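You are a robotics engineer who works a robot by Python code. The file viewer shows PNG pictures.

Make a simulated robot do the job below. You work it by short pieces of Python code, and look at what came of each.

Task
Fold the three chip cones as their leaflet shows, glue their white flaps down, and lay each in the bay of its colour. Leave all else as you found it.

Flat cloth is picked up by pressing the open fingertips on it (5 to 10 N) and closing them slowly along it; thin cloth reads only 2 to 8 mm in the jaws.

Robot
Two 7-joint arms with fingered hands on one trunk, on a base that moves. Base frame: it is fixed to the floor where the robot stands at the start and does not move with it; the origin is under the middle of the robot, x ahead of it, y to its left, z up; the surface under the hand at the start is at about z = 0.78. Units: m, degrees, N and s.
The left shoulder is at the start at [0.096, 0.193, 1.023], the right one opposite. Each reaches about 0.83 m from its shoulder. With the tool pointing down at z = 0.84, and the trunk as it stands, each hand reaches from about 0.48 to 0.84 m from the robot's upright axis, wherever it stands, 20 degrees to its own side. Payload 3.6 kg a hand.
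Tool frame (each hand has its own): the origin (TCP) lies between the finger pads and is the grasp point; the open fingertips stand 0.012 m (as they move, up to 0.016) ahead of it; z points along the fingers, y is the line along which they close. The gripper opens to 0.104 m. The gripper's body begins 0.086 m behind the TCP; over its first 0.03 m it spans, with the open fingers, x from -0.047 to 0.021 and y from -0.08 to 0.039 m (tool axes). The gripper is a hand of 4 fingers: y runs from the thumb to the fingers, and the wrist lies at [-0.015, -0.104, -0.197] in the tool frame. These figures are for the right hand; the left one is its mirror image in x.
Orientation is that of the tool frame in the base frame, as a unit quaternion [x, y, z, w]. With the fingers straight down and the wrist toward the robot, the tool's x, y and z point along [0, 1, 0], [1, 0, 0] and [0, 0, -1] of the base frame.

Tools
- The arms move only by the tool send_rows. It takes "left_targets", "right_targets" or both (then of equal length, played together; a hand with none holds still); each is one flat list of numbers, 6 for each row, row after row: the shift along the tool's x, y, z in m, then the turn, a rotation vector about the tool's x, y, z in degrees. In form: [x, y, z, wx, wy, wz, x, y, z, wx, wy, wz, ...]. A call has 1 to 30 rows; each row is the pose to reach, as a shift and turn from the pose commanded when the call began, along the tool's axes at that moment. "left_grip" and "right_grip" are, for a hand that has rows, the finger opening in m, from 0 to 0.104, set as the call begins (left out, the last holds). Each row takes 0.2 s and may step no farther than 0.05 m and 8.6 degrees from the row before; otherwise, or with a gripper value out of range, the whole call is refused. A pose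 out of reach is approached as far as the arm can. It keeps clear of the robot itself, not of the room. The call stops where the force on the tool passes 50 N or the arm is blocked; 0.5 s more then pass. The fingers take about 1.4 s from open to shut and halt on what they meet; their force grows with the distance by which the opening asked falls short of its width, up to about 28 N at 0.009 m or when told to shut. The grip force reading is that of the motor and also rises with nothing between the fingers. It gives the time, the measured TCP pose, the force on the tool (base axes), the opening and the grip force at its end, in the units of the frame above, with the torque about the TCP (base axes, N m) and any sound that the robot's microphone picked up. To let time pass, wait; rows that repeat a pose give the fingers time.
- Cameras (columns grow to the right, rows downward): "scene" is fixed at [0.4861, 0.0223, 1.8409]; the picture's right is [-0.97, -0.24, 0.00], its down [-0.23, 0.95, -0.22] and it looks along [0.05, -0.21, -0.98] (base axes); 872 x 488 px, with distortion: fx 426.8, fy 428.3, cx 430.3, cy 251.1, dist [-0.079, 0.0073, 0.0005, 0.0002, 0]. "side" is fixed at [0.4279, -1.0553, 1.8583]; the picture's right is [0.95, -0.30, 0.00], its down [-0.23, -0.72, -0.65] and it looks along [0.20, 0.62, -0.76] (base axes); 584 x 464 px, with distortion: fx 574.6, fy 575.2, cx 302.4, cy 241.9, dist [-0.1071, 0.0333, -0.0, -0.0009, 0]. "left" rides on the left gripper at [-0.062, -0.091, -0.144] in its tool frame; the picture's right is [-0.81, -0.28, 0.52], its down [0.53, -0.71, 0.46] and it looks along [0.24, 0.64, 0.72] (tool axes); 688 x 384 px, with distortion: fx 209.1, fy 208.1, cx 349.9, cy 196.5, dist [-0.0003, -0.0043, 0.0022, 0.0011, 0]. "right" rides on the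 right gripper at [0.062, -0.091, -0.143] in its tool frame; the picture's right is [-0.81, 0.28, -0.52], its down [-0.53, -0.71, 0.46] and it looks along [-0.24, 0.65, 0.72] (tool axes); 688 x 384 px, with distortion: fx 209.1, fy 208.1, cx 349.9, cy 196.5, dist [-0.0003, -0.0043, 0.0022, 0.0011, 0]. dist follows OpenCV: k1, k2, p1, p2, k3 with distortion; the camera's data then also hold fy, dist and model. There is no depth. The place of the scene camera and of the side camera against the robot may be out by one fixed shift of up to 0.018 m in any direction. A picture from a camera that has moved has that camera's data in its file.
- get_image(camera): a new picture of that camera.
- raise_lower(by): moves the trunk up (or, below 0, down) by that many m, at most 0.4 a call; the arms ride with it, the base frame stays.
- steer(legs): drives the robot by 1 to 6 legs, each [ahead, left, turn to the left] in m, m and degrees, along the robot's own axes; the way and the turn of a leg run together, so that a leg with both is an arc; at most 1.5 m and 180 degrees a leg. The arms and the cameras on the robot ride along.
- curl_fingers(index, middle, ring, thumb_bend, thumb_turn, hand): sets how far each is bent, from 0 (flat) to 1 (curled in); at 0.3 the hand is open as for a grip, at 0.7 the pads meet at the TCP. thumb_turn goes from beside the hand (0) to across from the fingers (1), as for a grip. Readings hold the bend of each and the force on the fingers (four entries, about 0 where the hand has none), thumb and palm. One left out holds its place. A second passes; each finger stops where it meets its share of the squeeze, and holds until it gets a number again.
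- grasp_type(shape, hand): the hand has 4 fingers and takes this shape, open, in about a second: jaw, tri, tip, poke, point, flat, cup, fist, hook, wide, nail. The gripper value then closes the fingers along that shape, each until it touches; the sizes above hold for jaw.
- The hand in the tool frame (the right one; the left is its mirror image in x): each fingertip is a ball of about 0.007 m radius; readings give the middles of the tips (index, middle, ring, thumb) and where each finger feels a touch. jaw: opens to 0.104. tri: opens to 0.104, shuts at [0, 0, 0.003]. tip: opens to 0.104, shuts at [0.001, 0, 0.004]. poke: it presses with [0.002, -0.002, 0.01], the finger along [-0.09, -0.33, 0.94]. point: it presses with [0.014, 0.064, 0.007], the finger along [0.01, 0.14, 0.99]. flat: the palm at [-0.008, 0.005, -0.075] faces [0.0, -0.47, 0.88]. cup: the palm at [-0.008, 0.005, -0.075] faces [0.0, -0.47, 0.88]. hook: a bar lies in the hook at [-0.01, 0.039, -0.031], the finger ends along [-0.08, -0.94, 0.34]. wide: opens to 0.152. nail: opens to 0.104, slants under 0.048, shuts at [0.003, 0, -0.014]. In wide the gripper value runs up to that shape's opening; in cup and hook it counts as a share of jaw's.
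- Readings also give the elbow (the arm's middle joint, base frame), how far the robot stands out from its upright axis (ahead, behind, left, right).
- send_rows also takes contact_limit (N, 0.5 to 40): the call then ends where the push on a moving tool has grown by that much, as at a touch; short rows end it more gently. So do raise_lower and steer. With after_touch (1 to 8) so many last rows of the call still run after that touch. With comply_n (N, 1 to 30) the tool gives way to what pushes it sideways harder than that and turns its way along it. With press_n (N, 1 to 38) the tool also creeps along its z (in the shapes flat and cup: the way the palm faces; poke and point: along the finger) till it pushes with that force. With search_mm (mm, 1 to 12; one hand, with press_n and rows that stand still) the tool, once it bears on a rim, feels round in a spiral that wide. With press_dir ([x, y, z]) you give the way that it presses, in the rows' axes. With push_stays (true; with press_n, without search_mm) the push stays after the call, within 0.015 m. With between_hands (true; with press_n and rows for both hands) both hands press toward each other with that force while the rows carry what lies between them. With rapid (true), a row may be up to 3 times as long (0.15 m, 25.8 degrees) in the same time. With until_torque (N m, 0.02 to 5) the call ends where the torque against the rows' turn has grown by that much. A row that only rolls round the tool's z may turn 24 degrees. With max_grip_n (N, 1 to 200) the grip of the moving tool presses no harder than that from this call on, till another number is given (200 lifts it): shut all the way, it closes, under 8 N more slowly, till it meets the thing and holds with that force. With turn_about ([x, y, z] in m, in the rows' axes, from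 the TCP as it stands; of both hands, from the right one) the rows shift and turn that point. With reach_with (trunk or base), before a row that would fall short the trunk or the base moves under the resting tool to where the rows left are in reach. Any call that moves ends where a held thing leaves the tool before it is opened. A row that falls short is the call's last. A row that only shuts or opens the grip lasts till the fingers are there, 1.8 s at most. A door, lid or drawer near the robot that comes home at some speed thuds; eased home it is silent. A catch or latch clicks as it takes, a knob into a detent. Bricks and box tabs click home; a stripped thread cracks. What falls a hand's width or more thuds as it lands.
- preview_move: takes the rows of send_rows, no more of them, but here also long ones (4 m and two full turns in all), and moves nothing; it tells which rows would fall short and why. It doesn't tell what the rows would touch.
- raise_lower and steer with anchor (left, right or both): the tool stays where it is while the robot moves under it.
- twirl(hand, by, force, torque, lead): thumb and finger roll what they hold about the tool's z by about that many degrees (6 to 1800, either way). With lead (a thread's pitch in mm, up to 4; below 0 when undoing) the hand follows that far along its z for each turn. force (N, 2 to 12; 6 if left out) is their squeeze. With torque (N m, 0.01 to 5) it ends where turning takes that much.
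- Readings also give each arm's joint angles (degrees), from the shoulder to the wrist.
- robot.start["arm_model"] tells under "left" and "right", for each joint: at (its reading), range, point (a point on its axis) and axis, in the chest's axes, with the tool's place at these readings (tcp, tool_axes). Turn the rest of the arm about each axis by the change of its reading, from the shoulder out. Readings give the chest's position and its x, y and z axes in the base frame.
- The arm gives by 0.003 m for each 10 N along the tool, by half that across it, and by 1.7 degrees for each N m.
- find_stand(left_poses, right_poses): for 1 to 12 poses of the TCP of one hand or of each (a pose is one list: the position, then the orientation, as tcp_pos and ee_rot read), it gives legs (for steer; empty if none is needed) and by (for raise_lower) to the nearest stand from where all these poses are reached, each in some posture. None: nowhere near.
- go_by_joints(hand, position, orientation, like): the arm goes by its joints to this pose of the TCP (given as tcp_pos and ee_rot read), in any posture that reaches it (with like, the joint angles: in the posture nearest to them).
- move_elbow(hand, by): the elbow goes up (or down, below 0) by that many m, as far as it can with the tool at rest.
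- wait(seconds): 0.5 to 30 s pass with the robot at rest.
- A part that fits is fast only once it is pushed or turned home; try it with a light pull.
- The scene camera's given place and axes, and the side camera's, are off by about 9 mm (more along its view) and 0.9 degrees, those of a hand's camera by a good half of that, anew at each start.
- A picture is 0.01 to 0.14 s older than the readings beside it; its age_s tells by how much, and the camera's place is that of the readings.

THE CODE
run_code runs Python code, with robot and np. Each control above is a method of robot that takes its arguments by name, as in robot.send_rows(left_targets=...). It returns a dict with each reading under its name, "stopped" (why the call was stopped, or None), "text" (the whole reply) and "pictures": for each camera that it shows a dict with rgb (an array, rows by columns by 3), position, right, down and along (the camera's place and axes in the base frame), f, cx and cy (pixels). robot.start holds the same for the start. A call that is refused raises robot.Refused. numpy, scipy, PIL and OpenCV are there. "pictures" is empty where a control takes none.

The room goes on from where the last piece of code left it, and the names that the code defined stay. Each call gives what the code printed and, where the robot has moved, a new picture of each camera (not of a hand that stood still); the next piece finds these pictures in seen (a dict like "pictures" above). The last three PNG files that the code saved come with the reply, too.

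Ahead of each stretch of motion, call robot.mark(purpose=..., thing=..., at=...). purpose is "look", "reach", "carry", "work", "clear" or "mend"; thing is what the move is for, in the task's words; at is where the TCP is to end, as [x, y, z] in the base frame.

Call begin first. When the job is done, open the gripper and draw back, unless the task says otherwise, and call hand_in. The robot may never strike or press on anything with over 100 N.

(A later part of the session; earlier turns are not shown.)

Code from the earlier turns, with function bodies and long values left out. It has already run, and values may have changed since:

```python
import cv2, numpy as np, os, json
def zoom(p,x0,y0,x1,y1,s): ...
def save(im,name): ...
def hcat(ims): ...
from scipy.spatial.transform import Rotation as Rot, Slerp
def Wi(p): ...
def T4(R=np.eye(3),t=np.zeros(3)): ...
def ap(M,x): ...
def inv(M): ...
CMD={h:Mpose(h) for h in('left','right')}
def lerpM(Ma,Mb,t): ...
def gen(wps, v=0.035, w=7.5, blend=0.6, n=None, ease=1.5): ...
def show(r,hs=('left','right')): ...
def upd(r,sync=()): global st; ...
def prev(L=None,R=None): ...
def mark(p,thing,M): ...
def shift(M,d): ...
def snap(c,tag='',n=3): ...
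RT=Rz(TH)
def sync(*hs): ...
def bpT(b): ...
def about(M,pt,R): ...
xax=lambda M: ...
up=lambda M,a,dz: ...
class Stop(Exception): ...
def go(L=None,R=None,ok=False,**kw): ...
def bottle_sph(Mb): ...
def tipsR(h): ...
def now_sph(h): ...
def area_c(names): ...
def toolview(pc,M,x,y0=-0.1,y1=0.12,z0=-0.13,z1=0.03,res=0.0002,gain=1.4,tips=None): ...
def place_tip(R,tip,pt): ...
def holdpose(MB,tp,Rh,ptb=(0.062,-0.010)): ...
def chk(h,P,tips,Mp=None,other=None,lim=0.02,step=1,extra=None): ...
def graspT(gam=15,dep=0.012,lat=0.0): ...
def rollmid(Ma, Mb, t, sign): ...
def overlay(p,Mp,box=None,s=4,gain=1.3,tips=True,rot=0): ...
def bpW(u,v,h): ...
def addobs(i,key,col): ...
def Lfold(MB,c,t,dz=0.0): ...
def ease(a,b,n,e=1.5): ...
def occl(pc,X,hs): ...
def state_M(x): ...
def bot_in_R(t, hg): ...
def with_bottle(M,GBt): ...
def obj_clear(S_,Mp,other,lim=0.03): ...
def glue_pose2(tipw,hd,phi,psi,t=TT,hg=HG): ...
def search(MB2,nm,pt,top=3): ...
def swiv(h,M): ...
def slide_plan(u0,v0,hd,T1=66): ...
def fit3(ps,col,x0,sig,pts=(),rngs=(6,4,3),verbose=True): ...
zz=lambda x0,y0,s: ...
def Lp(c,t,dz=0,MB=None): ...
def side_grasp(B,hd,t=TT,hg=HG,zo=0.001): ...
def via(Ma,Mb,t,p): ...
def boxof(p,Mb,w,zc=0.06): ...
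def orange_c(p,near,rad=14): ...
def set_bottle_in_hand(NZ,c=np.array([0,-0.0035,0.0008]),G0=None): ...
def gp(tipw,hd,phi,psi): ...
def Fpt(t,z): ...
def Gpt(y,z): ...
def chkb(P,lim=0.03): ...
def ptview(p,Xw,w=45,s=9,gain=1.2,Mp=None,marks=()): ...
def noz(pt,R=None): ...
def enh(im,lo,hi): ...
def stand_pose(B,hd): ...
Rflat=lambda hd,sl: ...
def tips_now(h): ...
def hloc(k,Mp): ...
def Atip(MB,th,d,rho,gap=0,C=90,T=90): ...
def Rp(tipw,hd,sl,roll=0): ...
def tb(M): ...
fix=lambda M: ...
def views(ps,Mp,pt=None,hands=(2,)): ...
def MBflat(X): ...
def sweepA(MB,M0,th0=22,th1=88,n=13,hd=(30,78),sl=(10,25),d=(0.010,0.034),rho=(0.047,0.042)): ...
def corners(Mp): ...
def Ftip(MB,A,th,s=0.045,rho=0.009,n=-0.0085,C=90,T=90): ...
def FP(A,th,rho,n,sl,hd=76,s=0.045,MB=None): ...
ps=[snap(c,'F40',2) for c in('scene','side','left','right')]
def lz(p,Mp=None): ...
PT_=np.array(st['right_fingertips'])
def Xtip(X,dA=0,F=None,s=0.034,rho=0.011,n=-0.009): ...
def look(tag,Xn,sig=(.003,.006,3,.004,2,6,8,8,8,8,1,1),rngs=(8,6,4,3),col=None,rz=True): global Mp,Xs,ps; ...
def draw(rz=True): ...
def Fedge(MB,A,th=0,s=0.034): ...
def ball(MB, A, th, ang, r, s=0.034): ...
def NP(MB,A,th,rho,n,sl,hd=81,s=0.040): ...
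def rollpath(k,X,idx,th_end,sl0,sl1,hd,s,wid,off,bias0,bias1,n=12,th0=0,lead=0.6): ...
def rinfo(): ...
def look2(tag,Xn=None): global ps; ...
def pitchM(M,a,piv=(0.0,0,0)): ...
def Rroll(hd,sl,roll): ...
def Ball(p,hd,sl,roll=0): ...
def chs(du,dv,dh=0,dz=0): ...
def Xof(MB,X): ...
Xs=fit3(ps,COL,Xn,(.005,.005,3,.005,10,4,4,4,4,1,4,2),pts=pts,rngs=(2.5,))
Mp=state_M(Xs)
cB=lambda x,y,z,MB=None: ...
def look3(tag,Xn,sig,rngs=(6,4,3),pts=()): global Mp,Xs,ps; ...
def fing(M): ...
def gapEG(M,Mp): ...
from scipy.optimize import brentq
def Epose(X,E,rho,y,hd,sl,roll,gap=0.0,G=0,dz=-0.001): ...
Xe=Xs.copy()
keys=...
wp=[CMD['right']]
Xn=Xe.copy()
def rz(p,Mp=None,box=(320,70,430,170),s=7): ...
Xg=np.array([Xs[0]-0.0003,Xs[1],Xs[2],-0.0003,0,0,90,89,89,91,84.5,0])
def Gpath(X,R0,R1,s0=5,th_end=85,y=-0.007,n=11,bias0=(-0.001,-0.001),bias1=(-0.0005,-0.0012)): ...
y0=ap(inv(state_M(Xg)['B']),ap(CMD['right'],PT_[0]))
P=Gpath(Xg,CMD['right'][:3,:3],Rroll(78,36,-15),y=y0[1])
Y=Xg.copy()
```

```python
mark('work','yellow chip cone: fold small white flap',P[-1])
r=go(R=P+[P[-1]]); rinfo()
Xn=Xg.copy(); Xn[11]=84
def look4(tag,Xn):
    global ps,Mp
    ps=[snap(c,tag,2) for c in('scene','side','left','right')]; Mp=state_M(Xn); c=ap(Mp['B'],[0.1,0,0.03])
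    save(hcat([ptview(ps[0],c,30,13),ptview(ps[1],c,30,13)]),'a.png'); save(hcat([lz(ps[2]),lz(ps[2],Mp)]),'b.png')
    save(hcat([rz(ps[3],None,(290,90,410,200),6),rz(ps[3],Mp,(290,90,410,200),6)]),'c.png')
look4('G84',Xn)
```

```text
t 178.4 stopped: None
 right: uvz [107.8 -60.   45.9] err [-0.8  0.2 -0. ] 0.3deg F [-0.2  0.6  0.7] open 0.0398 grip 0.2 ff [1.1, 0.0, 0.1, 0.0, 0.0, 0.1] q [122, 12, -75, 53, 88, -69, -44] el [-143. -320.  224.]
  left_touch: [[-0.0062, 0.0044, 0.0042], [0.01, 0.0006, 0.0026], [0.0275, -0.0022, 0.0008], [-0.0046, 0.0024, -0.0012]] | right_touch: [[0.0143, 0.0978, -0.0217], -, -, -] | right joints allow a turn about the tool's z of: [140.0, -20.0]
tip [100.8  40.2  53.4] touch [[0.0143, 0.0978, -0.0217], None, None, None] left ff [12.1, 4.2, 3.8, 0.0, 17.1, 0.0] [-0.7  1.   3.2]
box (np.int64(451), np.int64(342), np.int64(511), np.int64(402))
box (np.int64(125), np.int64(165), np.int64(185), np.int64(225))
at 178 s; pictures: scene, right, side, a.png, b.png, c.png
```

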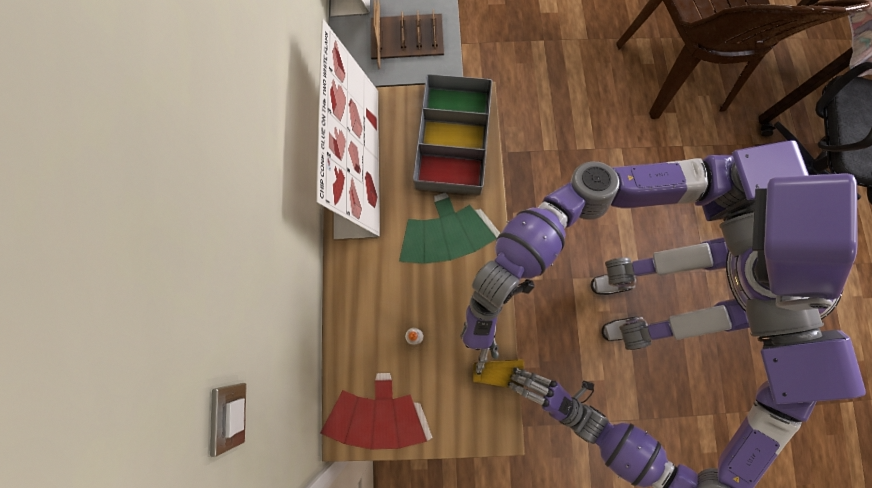

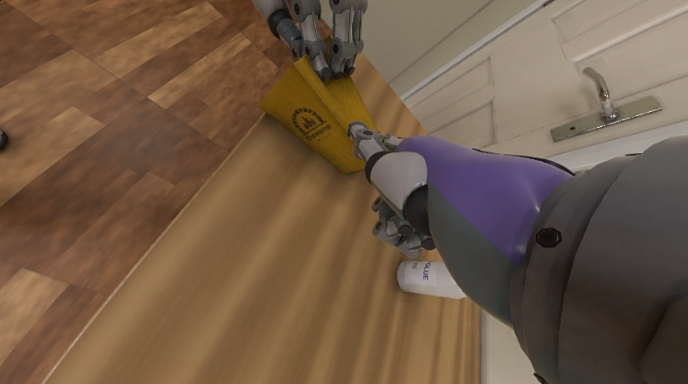

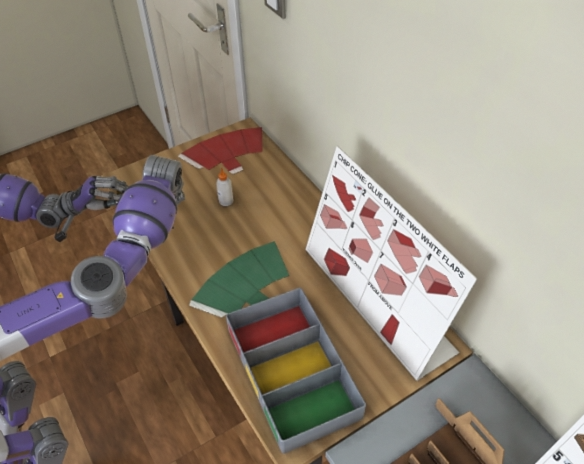

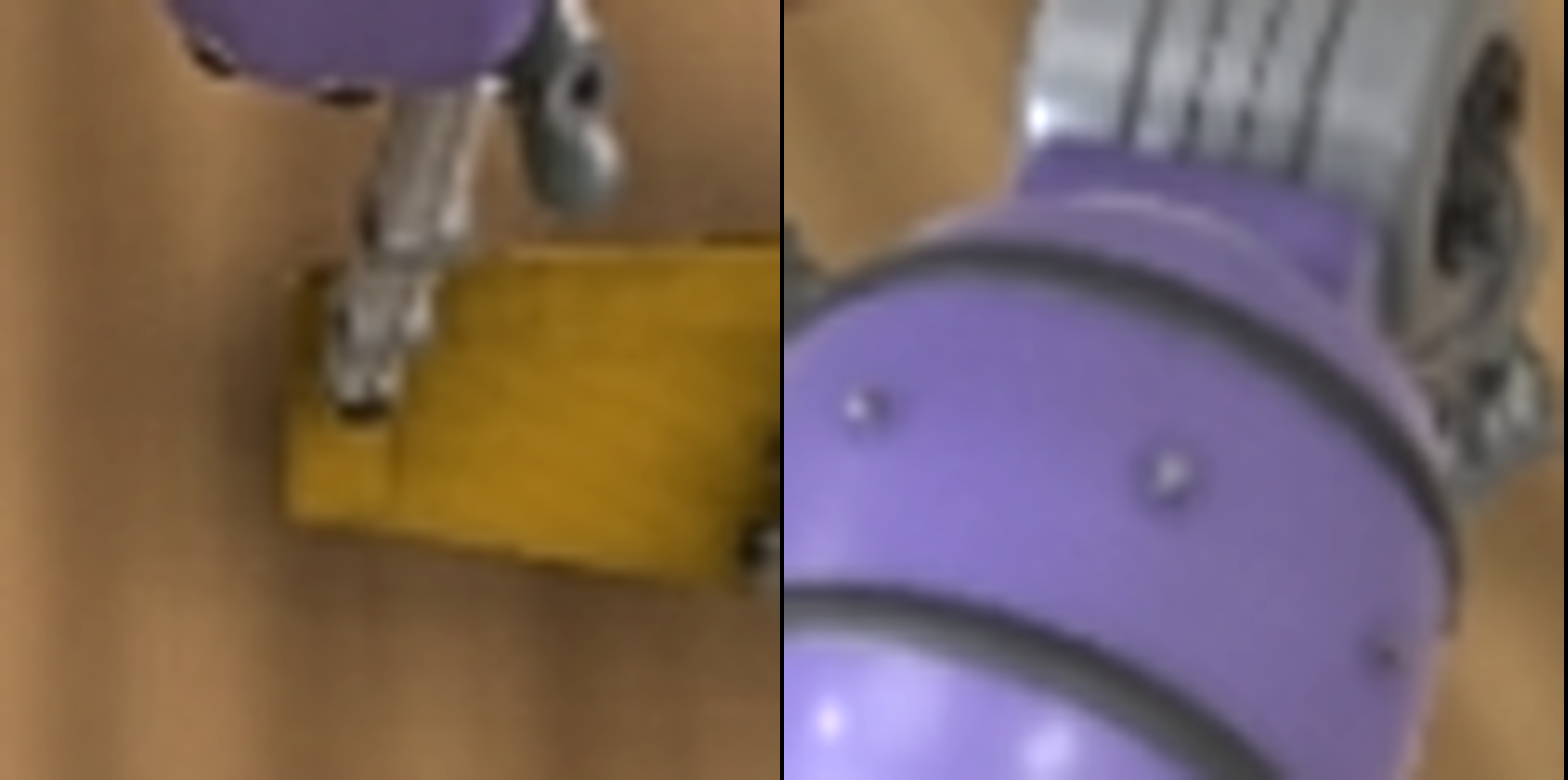

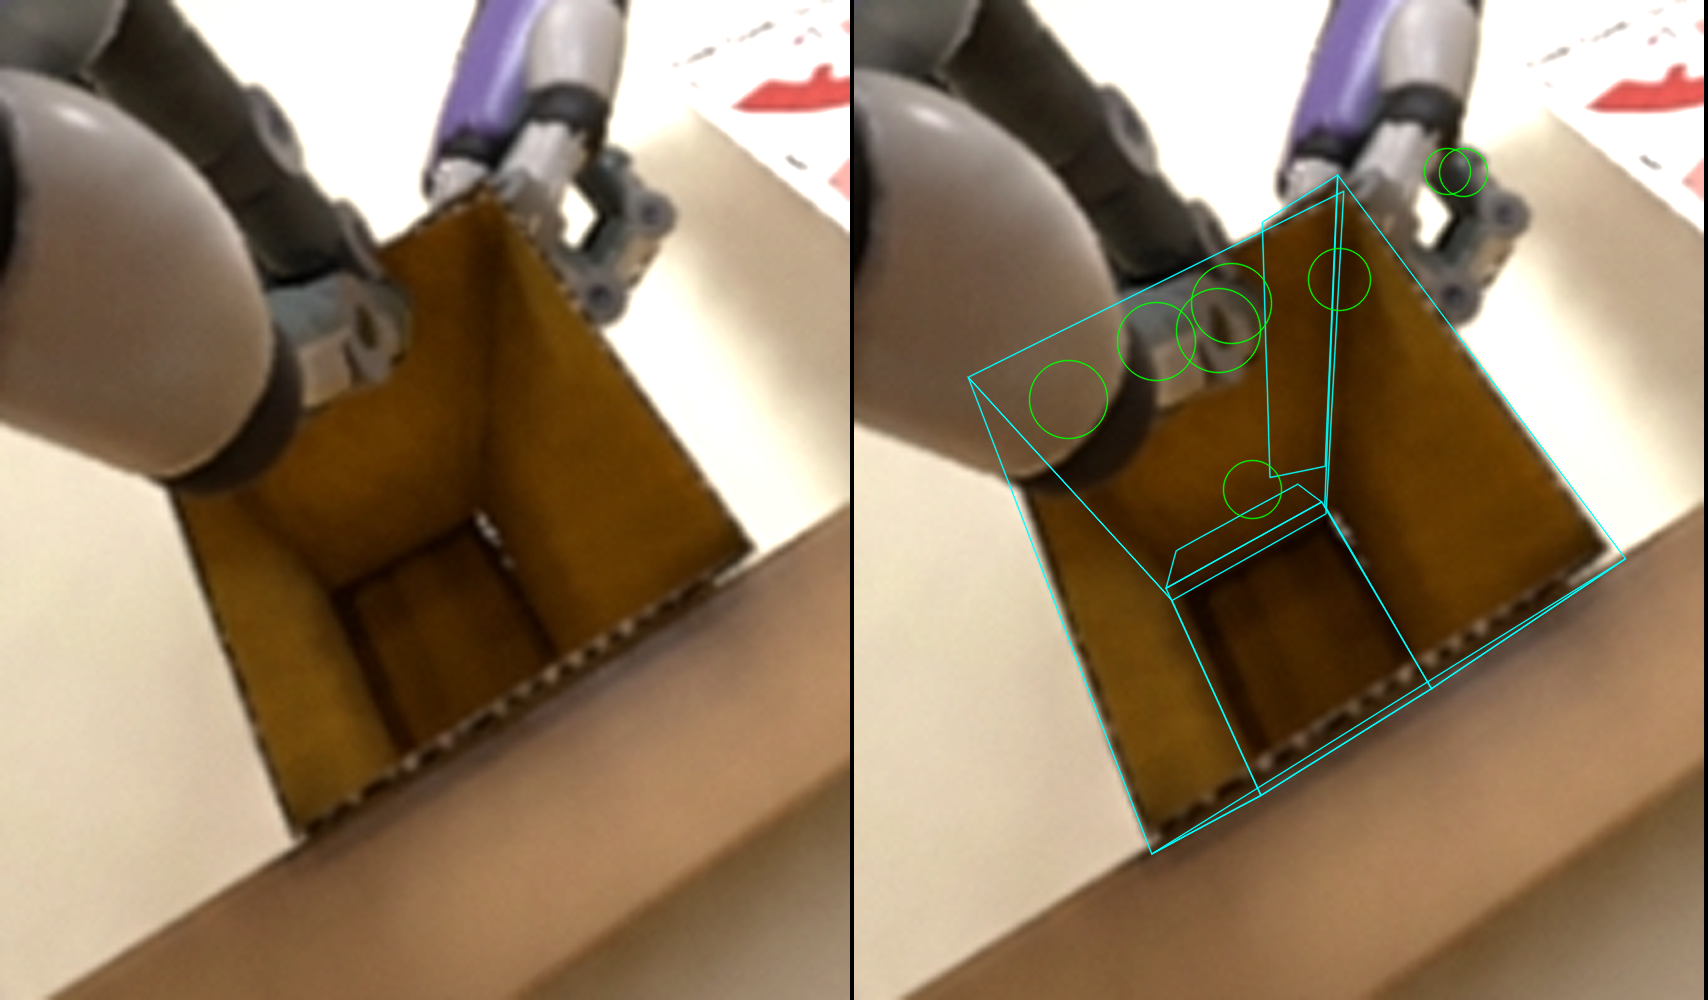

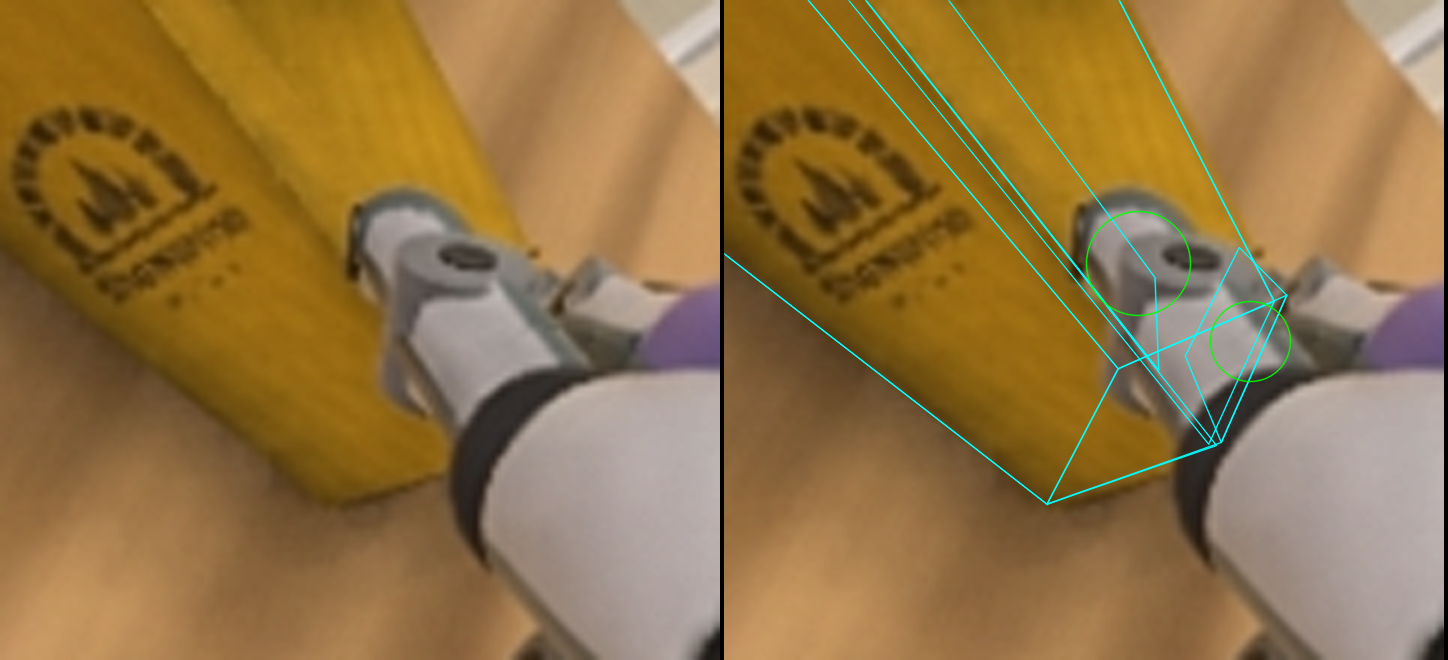

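```python
nG=state_M(Xn)['G'][:3,2]; print(nG@RT)
Mpz=shift(CMD['right'],[0,-0.001,0]); Mpz[:3,3]+=nG*0.003
mark('work','yellow chip cone: press small white flap',Mpz)
r=go(R=[lerpM(CMD['right'],Mpz,0.5),Mpz]); rinfo()
r=upd(robot.wait(seconds=8)); show(r); rinfo()
look4('Gpress',Xn)
```

```text
[-0.1986  0.0199 -0.9799]
t 179.4 stopped: None
 right: uvz [108.  -60.2  43.5] err [0.1 1.  0.5] 0.4deg F [ 1.1 -0.3  1.7] open 0.0398 grip 0.7 ff [1.5, 0.0, 0.0, 0.2, 0.0, 0.0] q [121, 12, -75, 53, 88, -69, -44] el [-142. -322.  221.]
  left_touch: [[-0.0062, 0.004, 0.0051], [0.0102, 0.0006, 0.0031], [0.0267, -0.0028, 0.0013], [-0.004, 0.0019, -0.0014]] | right_touch: [[0.0132, 0.0978, -0.022], -, -, -] | right joints allow a turn about the tool's z of: [140.0, -20.0]
tip [100.4  40.4  52.5] touch [[0.0132, 0.0978, -0.022], None, None, None] left ff [12.0, 4.3, 3.8, 0.0, 17.1, 0.0] [-0.1 -0.2  2.7]
t 187.4 stopped: None
 left: uvz [15.1 50.8 60.6] err [-0.5  0.1  1. ] 0.5deg F [0.2 0.4 2. ] open 0.0 grip 18.0 ff [12.1, 4.6, 3.5, 0.0, 16.1, 0.0] q [87, 56, -83, 98, -110, -47, 166] el [-384.  322.  118.]
 right: uvz [108.  -60.2  43.4] err [0.1 1.  0.4] 0.5deg F [-0.4 -0.2  2.3] open 0.0398 grip 0.5 ff [1.6, 0.0, 0.1, 0.0, 0.1, 0.0] q [121, 12, -75, 53, 88, -69, -44] el [-144. -321.  221.]
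  left_mean force: [-0.33, 0.06, 2.75] | left_touch: [[-0.0087, 0.0052, 0.0059], [0.0102, 0.0006, 0.0037], [0.0273, -0.0023, 0.001], [-0.0034, 0.0025, -0.0008]] | right_mean force: [0.36, 0.11, 1.44] | right_touch: [[0.0125, 0.0982, -0.0221], -, -, -]
tip [100.2  40.3  52.7] touch [[0.0125, 0.0982, -0.0221], None, None, None] left ff [12.1, 4.6, 3.5, 0.0, 16.1, 0.0] [0.2 0.4 2. ]
box (np.int64(451), np.int64(342), np.int64(511), np.int64(402))
box (np.int64(125), np.int64(165), np.int64(185), np.int64(225))
at 187 s; pictures: scene, right, side, a.png, b.png, c.png
```

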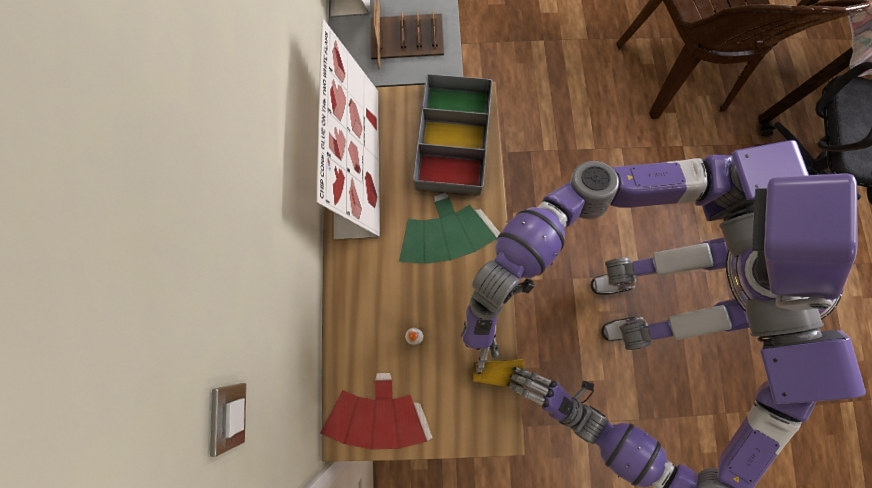

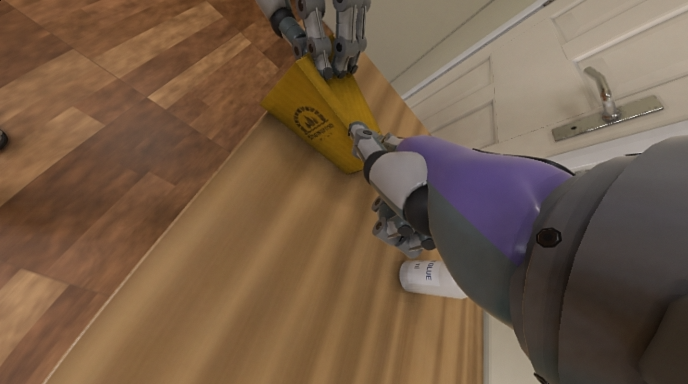

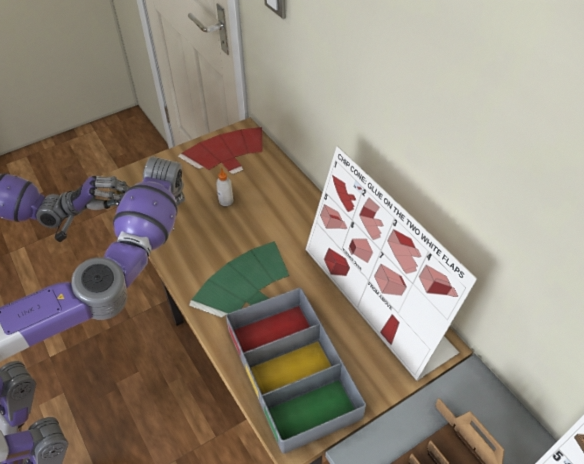

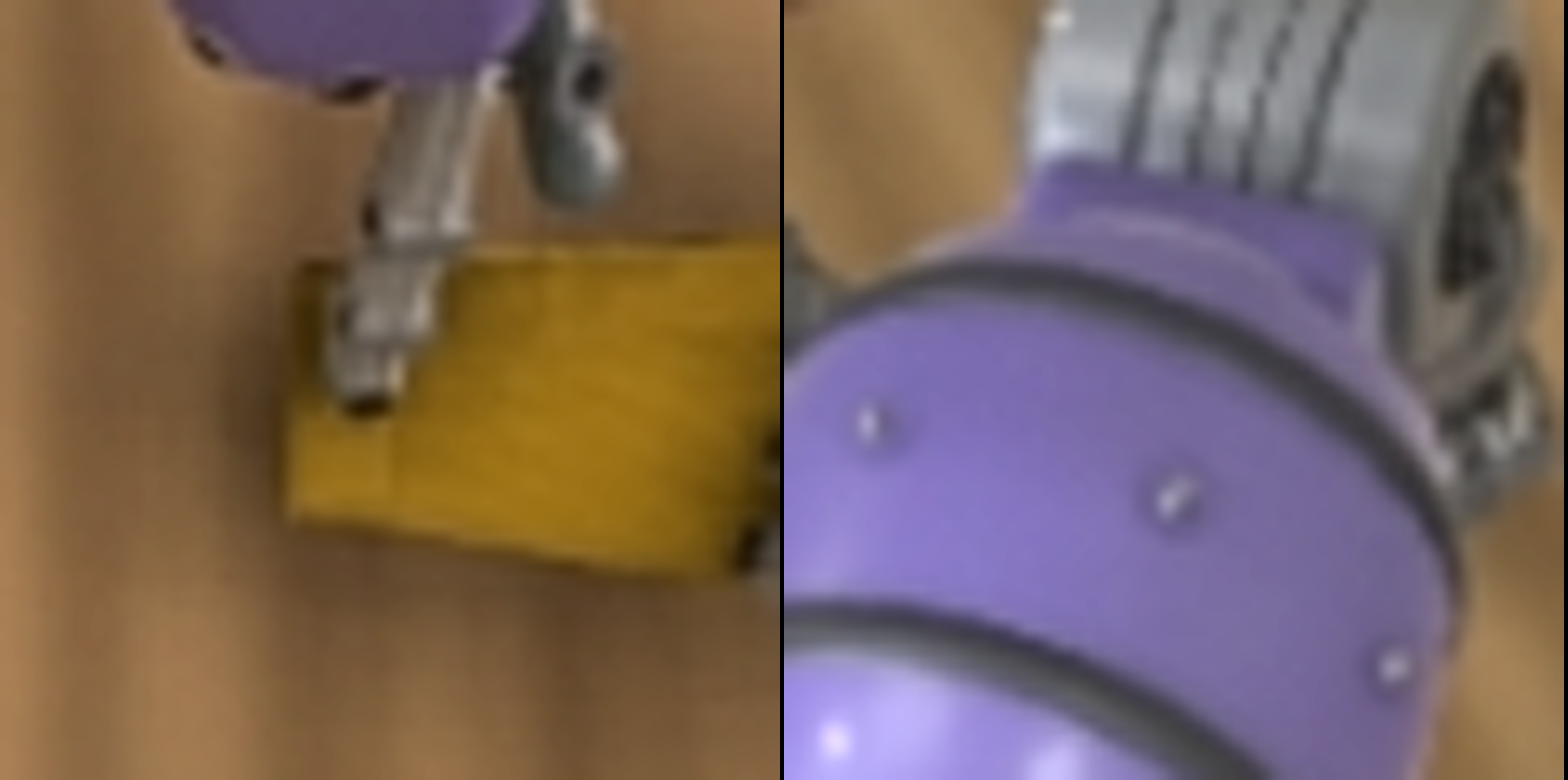

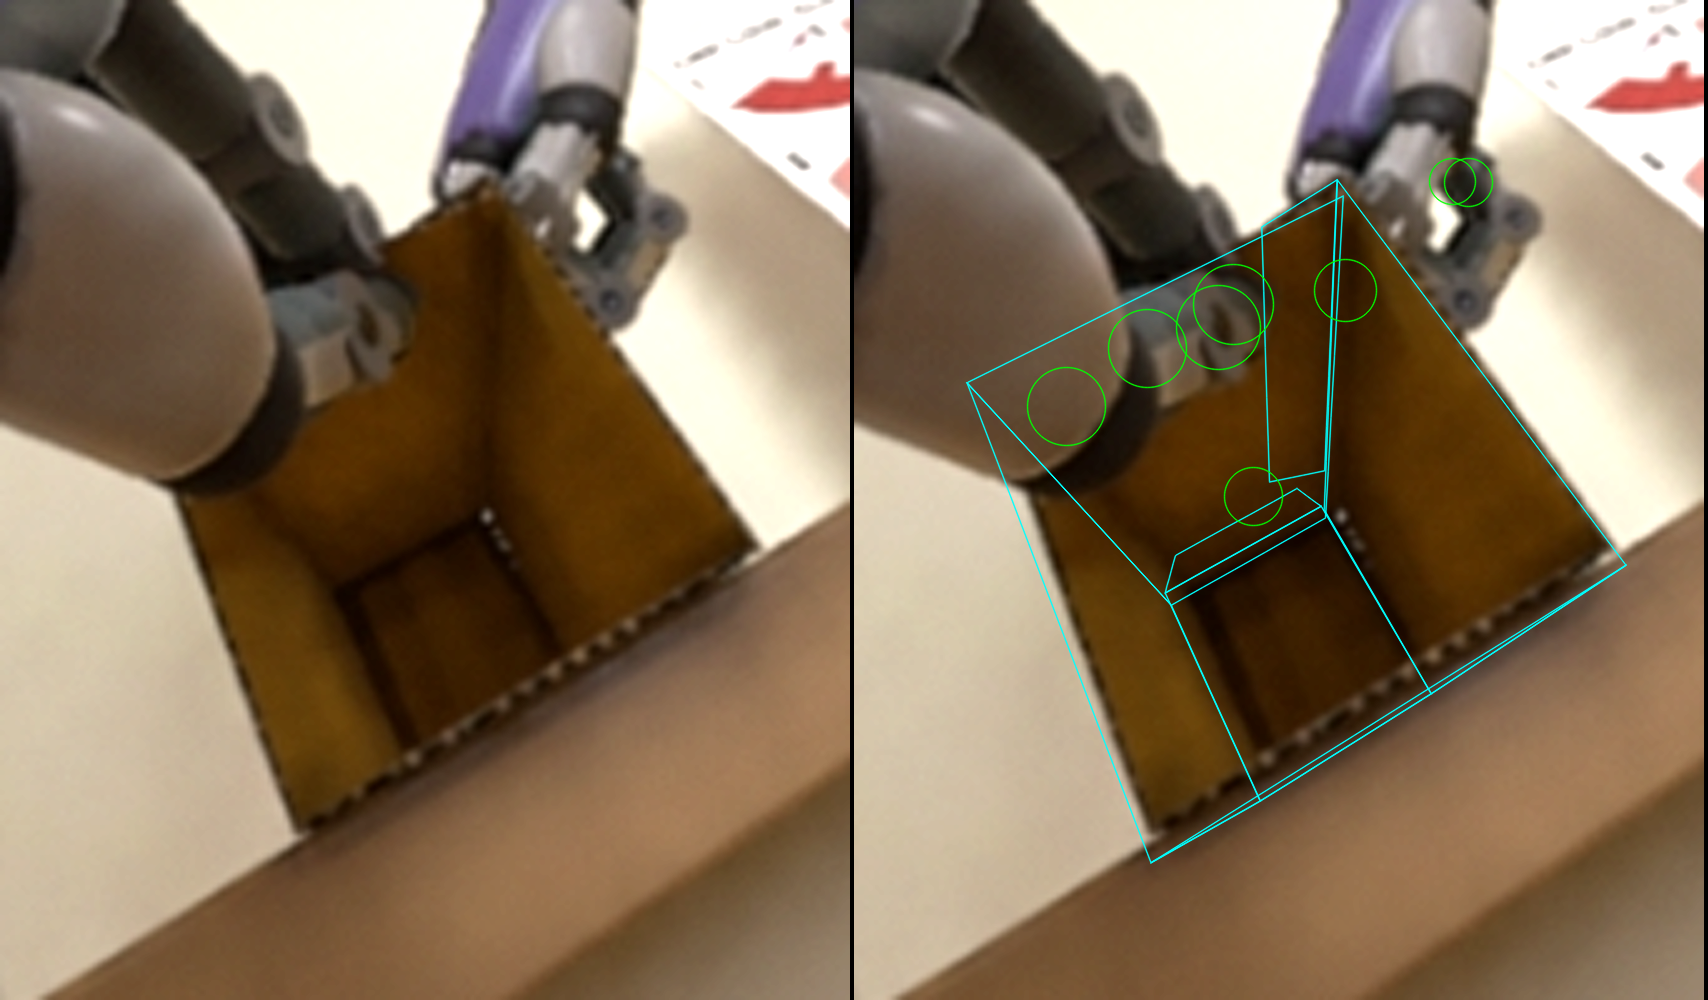

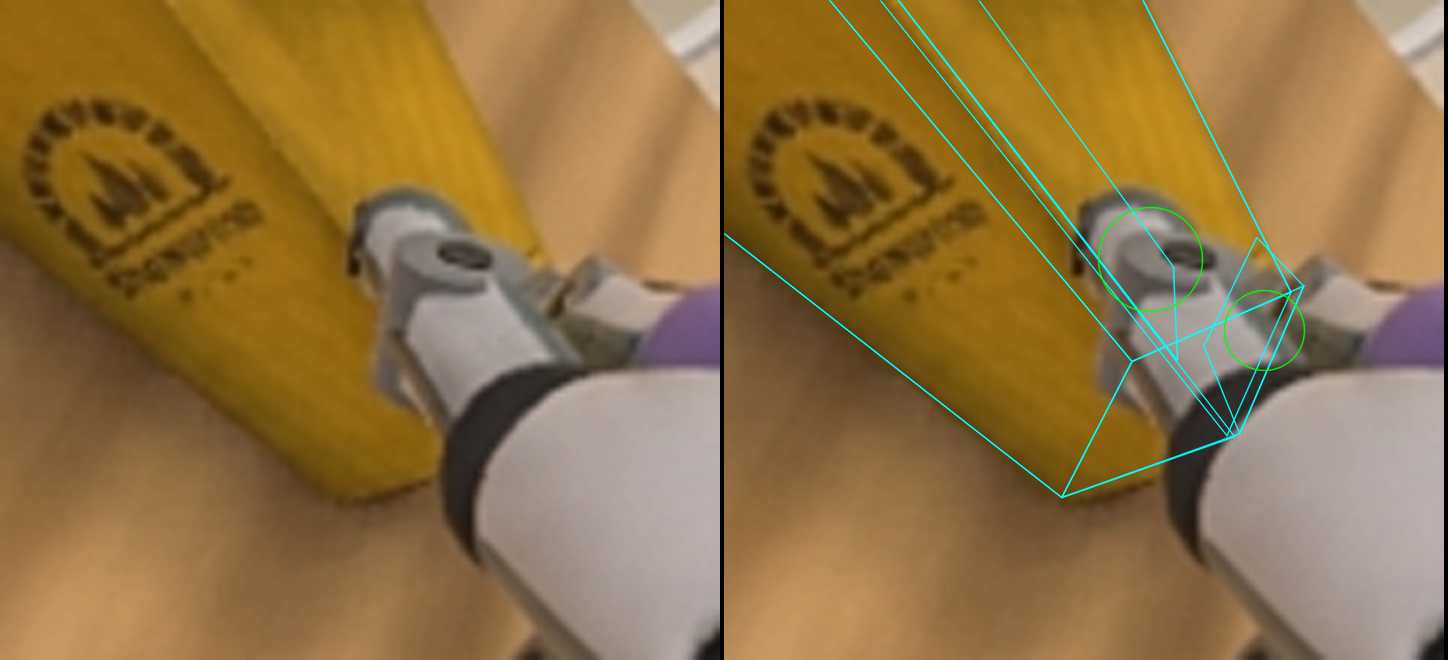

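```python
sync('right')
Mu=CMD['right'].copy(); Mu[:3,3]+=-nG*0.009
mark('clear','yellow chip cone: small white flap',Mu)
r=go(R=[lerpM(CMD['right'],Mu,0.35),lerpM(CMD['right'],Mu,0.8),Mu]); rinfo()
look4('Gtest',Xn)
```

```text
t 188.2 stopped: None
 right: uvz [110.6 -62.7  51.7] err [ 0.8 -2.3 -0.5] 0.4deg F [-0.1 -0.3  0.3] open 0.0397 grip 0.2 ff [0.0, 0.0, 0.1, 0.0, 0.0, 0.0] q [122, 12, -75, 52, 88, -70, -45] el [-144. -318.  226.]
  left_touch: [[-0.0077, 0.0054, 0.0061], [0.01, 0.0012, 0.0043], [0.0278, -0.0021, 0.0001], [-0.0031, 0.0018, -0.0021]] | right joints allow a turn about the tool's z of: [140.0, -20.0]
tip [101.3  36.3  58.6] touch None left ff [12.1, 4.5, 3.4, 0.0, 16.0, 0.0] [-0.6  0.2  3.6]
box (np.int64(451), np.int64(342), np.int64(511), np.int64(402))
box (np.int64(125), np.int64(165), np.int64(185), np.int64(225))
at 188 s; pictures: scene, right, side, a.png, b.png, c.png
```

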